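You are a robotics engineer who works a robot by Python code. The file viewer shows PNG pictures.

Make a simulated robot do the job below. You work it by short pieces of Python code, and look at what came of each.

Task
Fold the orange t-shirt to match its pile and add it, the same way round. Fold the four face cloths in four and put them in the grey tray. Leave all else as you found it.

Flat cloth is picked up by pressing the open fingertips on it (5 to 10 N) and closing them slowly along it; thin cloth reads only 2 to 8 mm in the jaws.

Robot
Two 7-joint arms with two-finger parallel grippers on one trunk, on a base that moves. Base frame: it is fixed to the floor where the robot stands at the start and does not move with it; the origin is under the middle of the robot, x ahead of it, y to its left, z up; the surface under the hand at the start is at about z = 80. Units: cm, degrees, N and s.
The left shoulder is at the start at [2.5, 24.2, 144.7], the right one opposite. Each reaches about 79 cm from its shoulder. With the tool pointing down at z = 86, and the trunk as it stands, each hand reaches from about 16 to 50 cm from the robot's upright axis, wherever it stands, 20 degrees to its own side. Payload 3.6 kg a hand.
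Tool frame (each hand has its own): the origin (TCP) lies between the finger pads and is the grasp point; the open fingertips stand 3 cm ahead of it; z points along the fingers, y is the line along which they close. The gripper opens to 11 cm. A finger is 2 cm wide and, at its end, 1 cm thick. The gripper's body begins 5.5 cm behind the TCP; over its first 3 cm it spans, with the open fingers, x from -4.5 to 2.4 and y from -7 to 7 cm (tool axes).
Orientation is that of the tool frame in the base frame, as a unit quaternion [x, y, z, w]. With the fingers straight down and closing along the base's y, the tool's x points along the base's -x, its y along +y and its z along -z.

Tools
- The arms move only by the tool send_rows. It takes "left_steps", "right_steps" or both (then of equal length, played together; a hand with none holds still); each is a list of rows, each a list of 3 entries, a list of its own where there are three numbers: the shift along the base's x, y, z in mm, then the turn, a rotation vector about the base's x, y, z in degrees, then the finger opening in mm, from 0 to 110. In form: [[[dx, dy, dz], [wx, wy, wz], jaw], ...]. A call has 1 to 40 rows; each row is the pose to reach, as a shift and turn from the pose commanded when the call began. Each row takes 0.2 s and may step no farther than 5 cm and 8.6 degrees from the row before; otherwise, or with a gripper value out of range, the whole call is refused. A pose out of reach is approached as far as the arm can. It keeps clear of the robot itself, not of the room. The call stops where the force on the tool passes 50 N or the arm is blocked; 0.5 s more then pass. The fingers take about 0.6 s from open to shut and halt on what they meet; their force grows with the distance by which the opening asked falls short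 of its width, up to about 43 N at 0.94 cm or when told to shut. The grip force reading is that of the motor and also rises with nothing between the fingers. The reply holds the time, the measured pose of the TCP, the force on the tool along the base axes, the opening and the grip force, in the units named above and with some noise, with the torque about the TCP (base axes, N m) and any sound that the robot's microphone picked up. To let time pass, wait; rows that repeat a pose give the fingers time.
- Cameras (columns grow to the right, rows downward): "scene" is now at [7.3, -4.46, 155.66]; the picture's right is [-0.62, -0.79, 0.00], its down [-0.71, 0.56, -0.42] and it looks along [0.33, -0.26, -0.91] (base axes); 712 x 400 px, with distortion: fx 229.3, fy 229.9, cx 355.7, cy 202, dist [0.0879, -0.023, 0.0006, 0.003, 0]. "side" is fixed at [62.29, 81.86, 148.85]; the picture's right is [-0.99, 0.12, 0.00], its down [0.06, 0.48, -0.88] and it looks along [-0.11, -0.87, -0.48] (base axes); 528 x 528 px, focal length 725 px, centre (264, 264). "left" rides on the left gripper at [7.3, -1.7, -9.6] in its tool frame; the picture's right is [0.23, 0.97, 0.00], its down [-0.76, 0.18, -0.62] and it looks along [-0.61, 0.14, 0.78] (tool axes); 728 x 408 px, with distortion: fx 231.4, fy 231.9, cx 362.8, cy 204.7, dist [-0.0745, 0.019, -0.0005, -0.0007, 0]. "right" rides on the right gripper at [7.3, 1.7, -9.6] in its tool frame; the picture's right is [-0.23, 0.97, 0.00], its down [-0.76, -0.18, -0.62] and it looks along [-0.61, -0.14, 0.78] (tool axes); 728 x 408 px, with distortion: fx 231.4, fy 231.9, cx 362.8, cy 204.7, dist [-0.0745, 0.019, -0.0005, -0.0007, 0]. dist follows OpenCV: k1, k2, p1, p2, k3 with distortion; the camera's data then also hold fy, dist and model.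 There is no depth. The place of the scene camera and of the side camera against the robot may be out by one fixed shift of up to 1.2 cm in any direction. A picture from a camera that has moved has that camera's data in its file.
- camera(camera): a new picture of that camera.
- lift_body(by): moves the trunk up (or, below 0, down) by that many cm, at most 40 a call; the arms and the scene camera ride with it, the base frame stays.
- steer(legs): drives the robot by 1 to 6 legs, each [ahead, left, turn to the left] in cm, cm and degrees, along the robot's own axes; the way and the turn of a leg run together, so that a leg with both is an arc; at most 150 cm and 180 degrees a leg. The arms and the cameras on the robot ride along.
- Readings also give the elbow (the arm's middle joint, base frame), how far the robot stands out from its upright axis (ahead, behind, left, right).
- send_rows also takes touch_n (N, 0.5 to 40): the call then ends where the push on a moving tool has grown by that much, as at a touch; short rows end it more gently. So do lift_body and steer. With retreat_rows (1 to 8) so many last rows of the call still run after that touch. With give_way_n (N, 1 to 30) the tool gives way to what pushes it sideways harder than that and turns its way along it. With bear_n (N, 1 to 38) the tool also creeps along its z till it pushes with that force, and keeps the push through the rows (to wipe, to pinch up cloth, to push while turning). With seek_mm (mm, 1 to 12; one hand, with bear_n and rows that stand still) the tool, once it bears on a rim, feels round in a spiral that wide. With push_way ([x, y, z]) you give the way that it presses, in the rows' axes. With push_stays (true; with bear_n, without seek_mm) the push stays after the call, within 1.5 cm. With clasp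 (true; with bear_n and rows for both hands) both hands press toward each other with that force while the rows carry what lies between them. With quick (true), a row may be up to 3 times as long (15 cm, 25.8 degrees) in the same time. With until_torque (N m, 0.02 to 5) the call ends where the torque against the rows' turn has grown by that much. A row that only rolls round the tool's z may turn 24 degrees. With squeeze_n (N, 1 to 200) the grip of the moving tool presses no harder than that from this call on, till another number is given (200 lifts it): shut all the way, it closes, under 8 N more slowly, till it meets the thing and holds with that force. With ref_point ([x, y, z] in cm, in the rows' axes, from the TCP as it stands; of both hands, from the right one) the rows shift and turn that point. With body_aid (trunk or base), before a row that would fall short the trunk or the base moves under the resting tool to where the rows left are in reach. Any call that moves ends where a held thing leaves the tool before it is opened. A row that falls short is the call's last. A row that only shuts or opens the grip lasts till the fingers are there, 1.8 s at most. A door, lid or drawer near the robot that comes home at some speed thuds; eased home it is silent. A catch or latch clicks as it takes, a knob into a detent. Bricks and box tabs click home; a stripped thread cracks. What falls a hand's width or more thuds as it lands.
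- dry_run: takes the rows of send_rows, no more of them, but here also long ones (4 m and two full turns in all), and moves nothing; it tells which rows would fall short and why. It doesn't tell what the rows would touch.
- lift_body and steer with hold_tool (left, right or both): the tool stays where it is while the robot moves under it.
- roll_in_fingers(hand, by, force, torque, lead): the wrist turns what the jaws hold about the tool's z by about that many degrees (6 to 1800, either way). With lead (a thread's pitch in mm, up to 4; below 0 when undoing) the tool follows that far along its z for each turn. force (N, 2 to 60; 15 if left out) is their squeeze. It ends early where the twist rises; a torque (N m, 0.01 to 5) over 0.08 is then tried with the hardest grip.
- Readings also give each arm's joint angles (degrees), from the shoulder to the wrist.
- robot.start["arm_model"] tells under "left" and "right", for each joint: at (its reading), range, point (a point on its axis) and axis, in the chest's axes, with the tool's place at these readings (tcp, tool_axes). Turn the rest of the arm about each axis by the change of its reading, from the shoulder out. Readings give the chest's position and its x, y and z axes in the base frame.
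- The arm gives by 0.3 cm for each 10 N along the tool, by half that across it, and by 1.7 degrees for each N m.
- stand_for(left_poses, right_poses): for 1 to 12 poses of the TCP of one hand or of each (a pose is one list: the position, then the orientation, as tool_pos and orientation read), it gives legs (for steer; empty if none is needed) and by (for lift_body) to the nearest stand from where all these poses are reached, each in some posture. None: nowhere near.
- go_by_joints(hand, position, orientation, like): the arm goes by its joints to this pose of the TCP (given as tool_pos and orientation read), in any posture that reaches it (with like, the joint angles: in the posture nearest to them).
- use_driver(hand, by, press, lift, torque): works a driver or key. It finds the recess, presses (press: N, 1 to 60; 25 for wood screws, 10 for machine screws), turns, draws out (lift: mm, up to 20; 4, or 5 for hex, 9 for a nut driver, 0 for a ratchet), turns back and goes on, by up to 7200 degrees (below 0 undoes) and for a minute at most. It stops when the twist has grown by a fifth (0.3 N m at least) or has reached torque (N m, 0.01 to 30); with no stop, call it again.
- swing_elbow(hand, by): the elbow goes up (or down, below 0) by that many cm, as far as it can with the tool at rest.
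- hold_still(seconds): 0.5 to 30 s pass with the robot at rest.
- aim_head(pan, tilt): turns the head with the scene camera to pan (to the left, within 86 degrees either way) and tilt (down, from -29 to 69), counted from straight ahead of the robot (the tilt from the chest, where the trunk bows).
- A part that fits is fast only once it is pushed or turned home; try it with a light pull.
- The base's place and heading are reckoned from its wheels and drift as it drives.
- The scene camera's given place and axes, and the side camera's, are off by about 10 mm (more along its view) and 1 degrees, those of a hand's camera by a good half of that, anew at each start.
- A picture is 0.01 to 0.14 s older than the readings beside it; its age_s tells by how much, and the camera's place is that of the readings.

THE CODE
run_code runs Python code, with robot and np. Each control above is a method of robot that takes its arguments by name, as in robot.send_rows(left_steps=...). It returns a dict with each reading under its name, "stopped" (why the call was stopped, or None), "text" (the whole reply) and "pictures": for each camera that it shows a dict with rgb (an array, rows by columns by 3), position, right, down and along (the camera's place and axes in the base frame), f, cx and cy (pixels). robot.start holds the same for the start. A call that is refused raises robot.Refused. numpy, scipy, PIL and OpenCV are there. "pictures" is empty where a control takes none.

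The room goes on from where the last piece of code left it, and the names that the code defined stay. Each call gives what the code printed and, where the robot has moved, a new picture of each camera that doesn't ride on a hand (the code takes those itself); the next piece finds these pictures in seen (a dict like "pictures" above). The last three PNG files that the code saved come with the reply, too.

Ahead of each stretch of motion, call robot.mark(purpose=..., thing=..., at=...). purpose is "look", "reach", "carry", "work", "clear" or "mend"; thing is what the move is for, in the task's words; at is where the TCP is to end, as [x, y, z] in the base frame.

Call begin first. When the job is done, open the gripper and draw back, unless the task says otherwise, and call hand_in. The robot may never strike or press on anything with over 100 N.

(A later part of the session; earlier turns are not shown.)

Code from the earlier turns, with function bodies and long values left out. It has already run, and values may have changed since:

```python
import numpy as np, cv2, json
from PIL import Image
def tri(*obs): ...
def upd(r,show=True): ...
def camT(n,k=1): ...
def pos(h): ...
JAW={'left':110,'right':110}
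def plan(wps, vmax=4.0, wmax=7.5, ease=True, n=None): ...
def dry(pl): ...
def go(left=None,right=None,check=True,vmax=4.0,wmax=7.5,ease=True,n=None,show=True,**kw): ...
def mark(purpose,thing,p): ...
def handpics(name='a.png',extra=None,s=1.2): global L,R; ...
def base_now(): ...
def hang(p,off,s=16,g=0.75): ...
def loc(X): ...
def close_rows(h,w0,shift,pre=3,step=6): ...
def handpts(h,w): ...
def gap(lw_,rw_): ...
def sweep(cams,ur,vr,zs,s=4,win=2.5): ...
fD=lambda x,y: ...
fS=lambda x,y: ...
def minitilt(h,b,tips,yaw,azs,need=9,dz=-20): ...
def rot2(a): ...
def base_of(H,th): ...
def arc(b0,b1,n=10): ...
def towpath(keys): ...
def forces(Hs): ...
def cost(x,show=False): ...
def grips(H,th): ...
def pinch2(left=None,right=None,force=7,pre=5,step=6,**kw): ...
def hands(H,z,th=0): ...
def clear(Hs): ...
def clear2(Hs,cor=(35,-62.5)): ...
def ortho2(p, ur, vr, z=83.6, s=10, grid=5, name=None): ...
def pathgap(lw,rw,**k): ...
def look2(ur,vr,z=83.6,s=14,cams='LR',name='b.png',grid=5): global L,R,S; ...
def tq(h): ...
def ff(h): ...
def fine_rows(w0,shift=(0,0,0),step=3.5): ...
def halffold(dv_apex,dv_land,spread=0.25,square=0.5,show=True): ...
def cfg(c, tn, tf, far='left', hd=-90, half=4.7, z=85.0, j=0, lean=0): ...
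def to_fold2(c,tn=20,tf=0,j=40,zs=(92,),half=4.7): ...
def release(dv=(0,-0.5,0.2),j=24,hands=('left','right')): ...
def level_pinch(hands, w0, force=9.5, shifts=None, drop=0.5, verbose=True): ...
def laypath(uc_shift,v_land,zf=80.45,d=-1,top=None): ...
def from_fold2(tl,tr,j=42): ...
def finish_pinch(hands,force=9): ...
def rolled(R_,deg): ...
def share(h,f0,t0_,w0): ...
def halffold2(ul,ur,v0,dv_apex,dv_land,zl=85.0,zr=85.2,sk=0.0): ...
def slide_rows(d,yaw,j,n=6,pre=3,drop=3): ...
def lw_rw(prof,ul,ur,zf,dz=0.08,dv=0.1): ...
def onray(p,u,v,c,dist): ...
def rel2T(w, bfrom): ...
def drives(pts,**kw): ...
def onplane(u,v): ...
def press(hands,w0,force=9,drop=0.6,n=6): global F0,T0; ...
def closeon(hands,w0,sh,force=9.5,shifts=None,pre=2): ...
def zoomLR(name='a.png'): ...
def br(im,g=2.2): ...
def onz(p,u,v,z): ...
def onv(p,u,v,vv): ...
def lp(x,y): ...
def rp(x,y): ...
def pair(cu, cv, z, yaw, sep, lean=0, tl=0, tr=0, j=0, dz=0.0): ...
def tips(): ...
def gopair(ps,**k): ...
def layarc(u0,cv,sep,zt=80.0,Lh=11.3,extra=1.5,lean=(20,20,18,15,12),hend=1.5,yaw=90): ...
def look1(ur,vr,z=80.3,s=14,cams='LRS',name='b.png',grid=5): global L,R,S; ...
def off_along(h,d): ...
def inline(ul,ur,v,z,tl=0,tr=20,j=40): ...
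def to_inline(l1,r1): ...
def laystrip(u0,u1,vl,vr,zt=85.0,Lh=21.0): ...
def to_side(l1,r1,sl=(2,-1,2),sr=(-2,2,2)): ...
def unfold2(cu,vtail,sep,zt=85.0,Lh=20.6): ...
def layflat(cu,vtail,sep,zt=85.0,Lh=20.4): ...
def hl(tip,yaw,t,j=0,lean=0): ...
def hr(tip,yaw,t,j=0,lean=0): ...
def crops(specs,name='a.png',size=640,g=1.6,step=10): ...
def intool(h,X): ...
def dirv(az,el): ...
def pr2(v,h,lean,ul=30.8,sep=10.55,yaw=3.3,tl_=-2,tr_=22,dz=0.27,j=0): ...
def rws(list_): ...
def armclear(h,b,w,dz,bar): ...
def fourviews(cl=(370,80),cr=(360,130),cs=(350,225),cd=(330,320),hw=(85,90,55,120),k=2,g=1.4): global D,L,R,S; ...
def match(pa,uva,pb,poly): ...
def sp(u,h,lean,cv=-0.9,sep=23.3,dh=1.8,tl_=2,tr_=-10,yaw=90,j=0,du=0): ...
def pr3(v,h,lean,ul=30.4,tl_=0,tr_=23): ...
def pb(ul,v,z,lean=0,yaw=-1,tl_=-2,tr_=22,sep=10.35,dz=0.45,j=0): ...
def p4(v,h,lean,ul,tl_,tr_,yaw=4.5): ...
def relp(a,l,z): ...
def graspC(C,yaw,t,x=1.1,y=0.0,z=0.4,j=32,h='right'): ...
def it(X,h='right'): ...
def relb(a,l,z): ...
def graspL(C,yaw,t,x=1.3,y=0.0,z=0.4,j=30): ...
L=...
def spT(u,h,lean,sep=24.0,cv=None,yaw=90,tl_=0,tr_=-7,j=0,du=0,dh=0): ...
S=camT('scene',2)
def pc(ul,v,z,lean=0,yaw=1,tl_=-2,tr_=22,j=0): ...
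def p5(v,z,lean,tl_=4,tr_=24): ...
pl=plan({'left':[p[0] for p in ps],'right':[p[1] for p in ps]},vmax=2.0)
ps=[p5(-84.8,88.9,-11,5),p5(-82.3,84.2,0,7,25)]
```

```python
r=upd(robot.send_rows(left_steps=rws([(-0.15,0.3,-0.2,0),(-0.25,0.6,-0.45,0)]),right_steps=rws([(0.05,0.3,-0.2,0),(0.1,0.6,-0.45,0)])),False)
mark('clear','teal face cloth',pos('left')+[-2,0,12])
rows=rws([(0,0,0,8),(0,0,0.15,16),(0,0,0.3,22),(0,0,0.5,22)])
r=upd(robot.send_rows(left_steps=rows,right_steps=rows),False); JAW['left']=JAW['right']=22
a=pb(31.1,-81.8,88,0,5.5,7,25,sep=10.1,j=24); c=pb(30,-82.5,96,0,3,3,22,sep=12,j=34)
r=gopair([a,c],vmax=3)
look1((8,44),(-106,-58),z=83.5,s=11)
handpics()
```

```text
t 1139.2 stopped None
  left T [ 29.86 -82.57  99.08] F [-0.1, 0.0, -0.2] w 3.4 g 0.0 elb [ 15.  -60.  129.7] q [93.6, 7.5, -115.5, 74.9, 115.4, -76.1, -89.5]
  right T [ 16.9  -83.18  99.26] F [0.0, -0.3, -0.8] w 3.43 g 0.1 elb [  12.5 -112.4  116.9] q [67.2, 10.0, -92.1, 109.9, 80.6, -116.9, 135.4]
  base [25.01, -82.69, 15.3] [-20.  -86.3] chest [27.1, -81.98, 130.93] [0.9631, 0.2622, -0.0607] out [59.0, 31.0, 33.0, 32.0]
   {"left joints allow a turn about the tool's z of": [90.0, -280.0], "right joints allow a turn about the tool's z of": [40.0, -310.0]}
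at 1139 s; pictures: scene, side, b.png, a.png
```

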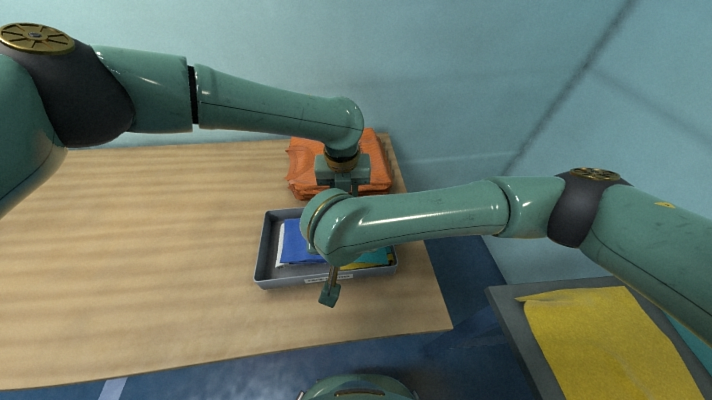

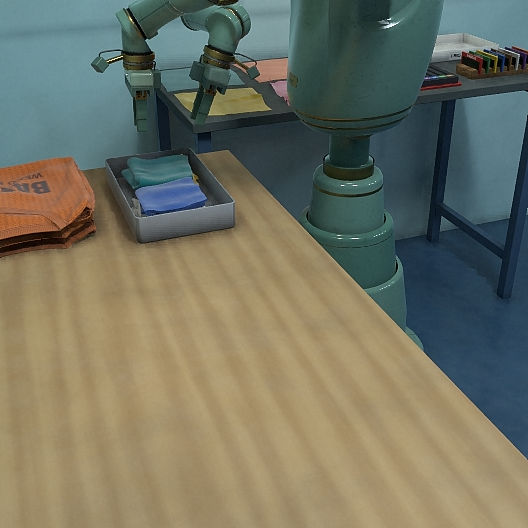

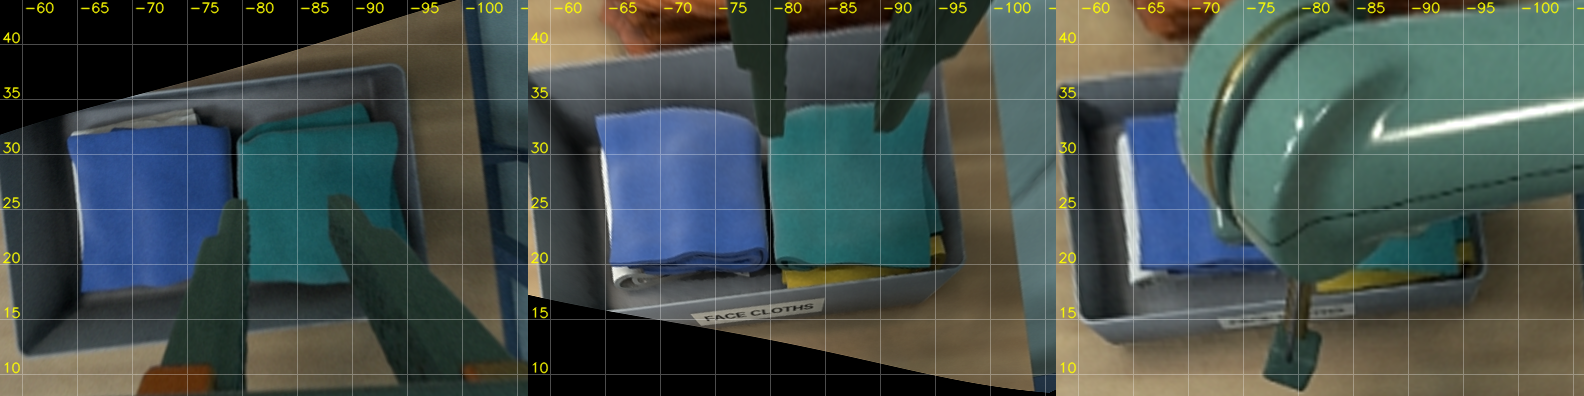

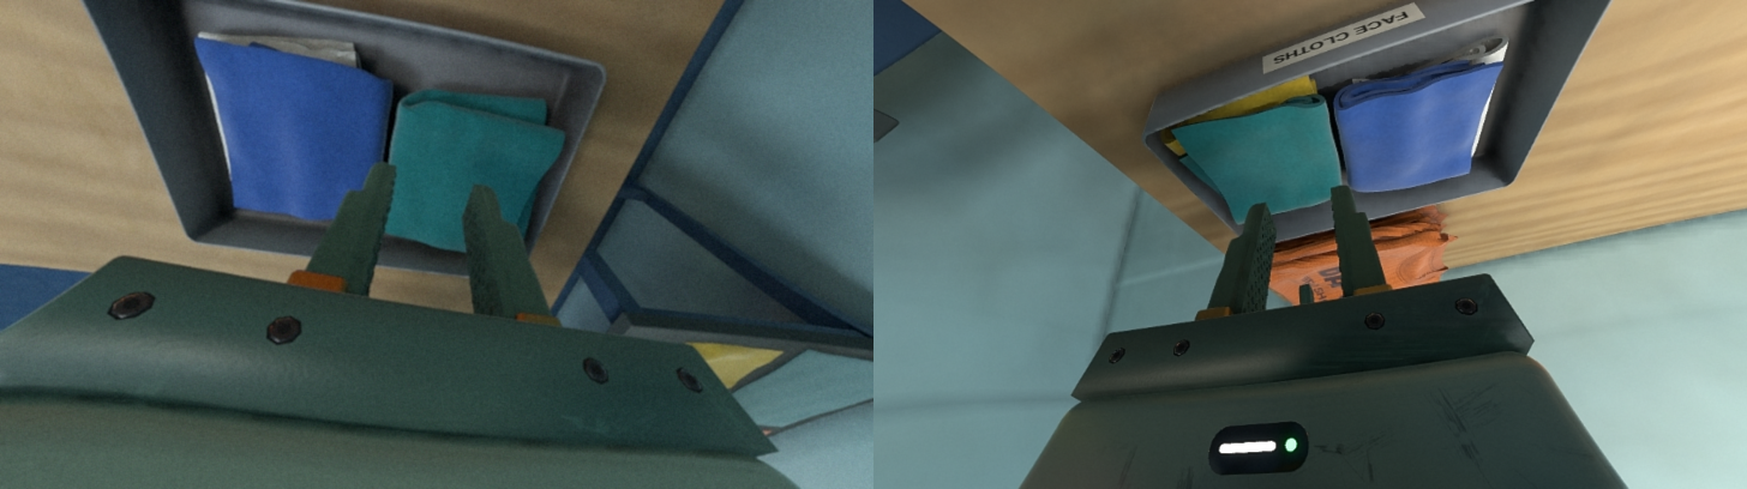

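```python
b=base_now()
lw=[hl(relb(46,14,101),30,0,55),hl(relb(37,24,104),60,-5,70)]
rw=[hr(relb(37,-6,99),20,15,55),hr(relb(34,-20,104),55,5,70)]
g_=pathgap(lw,rw); t_=dry(plan({'left':lw,'right':rw})); print(g_,t_)
if g_>3 and 'every row' in t_:
    mark('clear','face cloths',lw[-1][0])
    r=go(left=lw,right=rw,vmax=3.5)
    S=camT('scene',3); D=camT('side',3)
    crops([(S,(335,205),95),(D,(130,200),130)],size=850,g=1.2,step=50)
```

```text
6.1 every row is in reach
t 1141.8 stopped None
  left T [ 16.69 -61.49 106.92] F [0.5, -0.4, -0.5] w 7.02 g 0.0 elb [  2.5 -37.5 136.4] q [114.4, 54.9, -125.5, 122.5, 116.8, -77.4, -36.8]
  right T [  14.13 -106.05  106.99] F [-0.5, 0.0, -0.7] w 7.04 g 0.0 elb [   3.3 -134.5  124.7] q [73.2, 56.8, -78.1, 133.1, 111.4, -108.1, 55.1]
  base [25.01, -82.69, 15.3] [-20.  -86.3] chest [27.08, -81.95, 130.98] [0.9631, 0.2622, -0.0604] out [44.0, 31.0, 56.0, 55.0]
   {"left joints allow a turn about the tool's z of": [140.0, -210.0], "right joints allow a turn about the tool's z of": [120.0, -250.0]}
at 1142 s; pictures: scene, side, a.png
```

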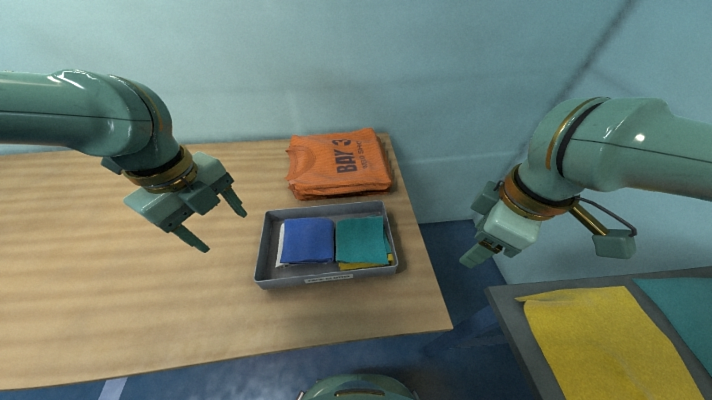

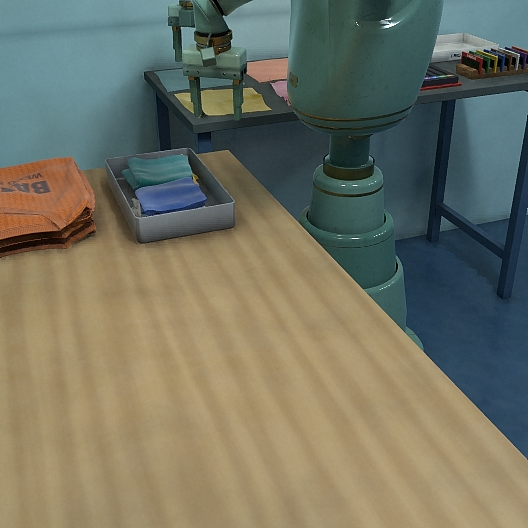

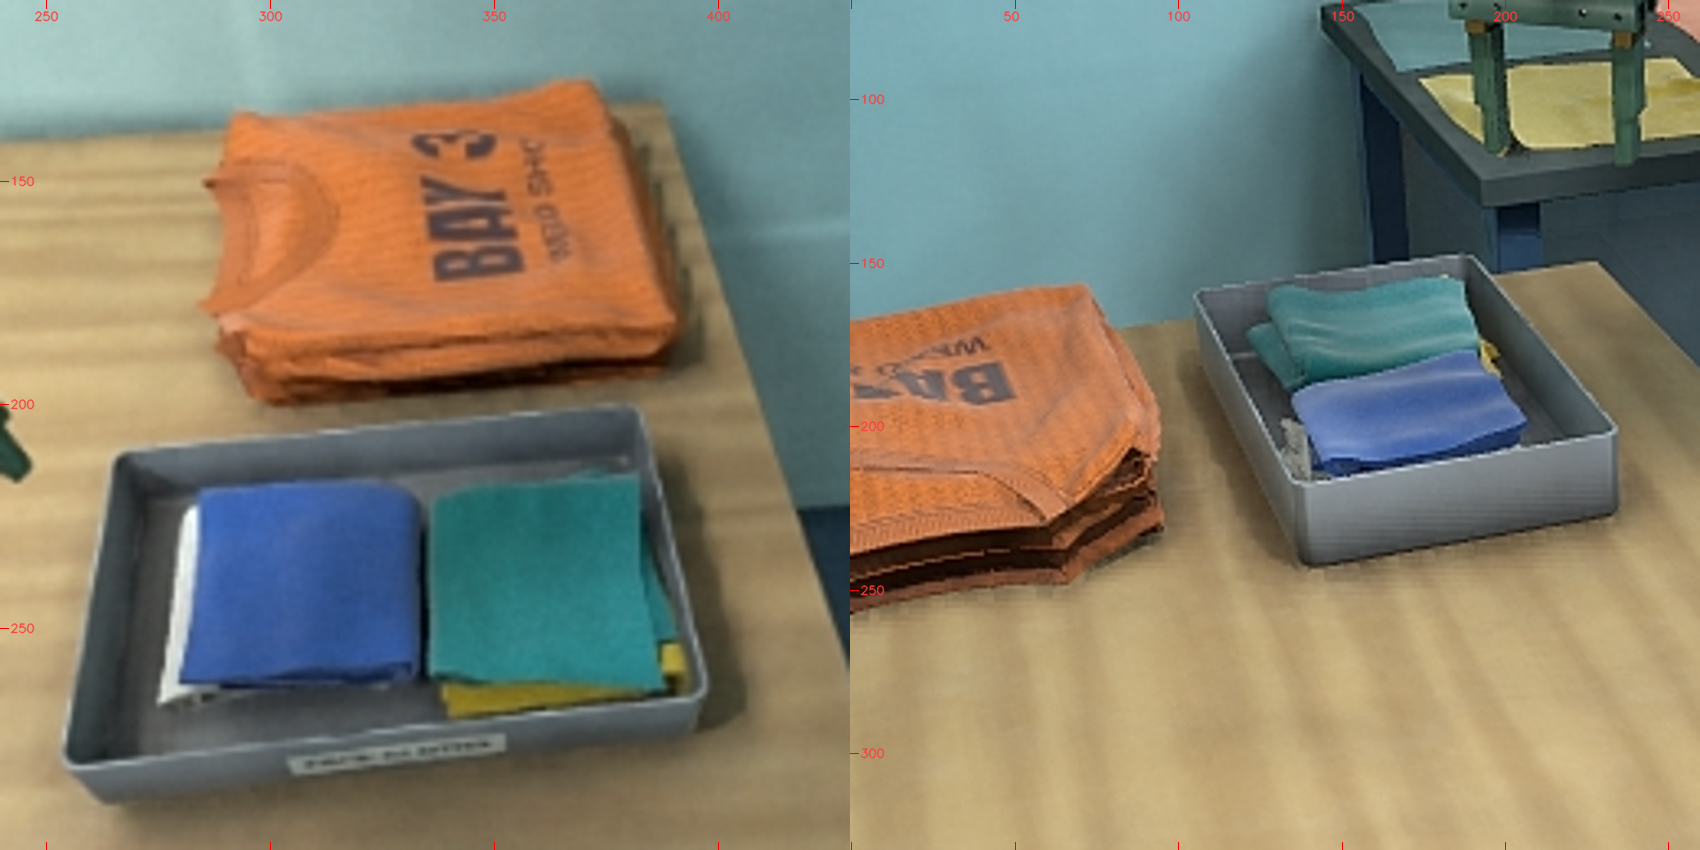

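```python
a=robot.start['pictures']['side']['rgb']; c=D['rgb']
im=np.hstack([a[:300],c[:300]]).astype(np.uint8)
Image.fromarray(im).resize((int(im.shape[1]*1.7),int(im.shape[0]*1.7)),Image.LANCZOS).save('a.png')
```

```text
at 1142 s; pictures: a.png
```

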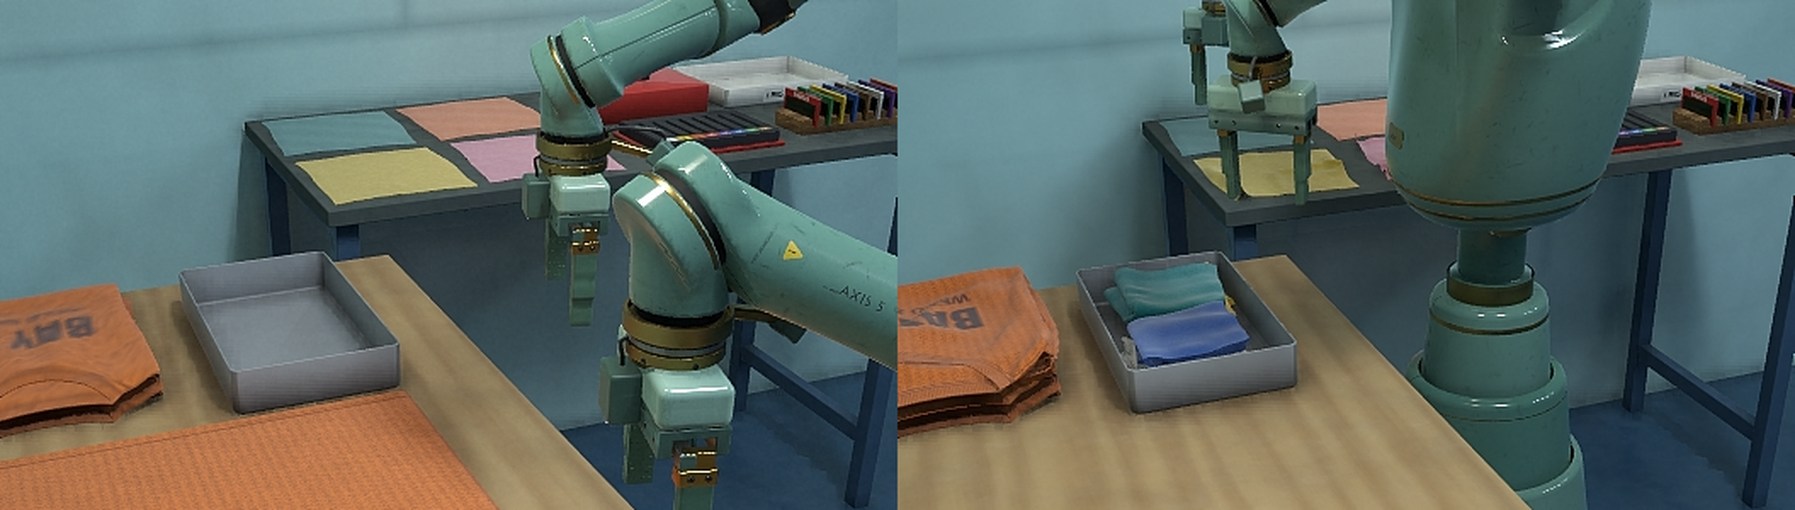

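Request:
hand_in()

```text
Handed in.
```

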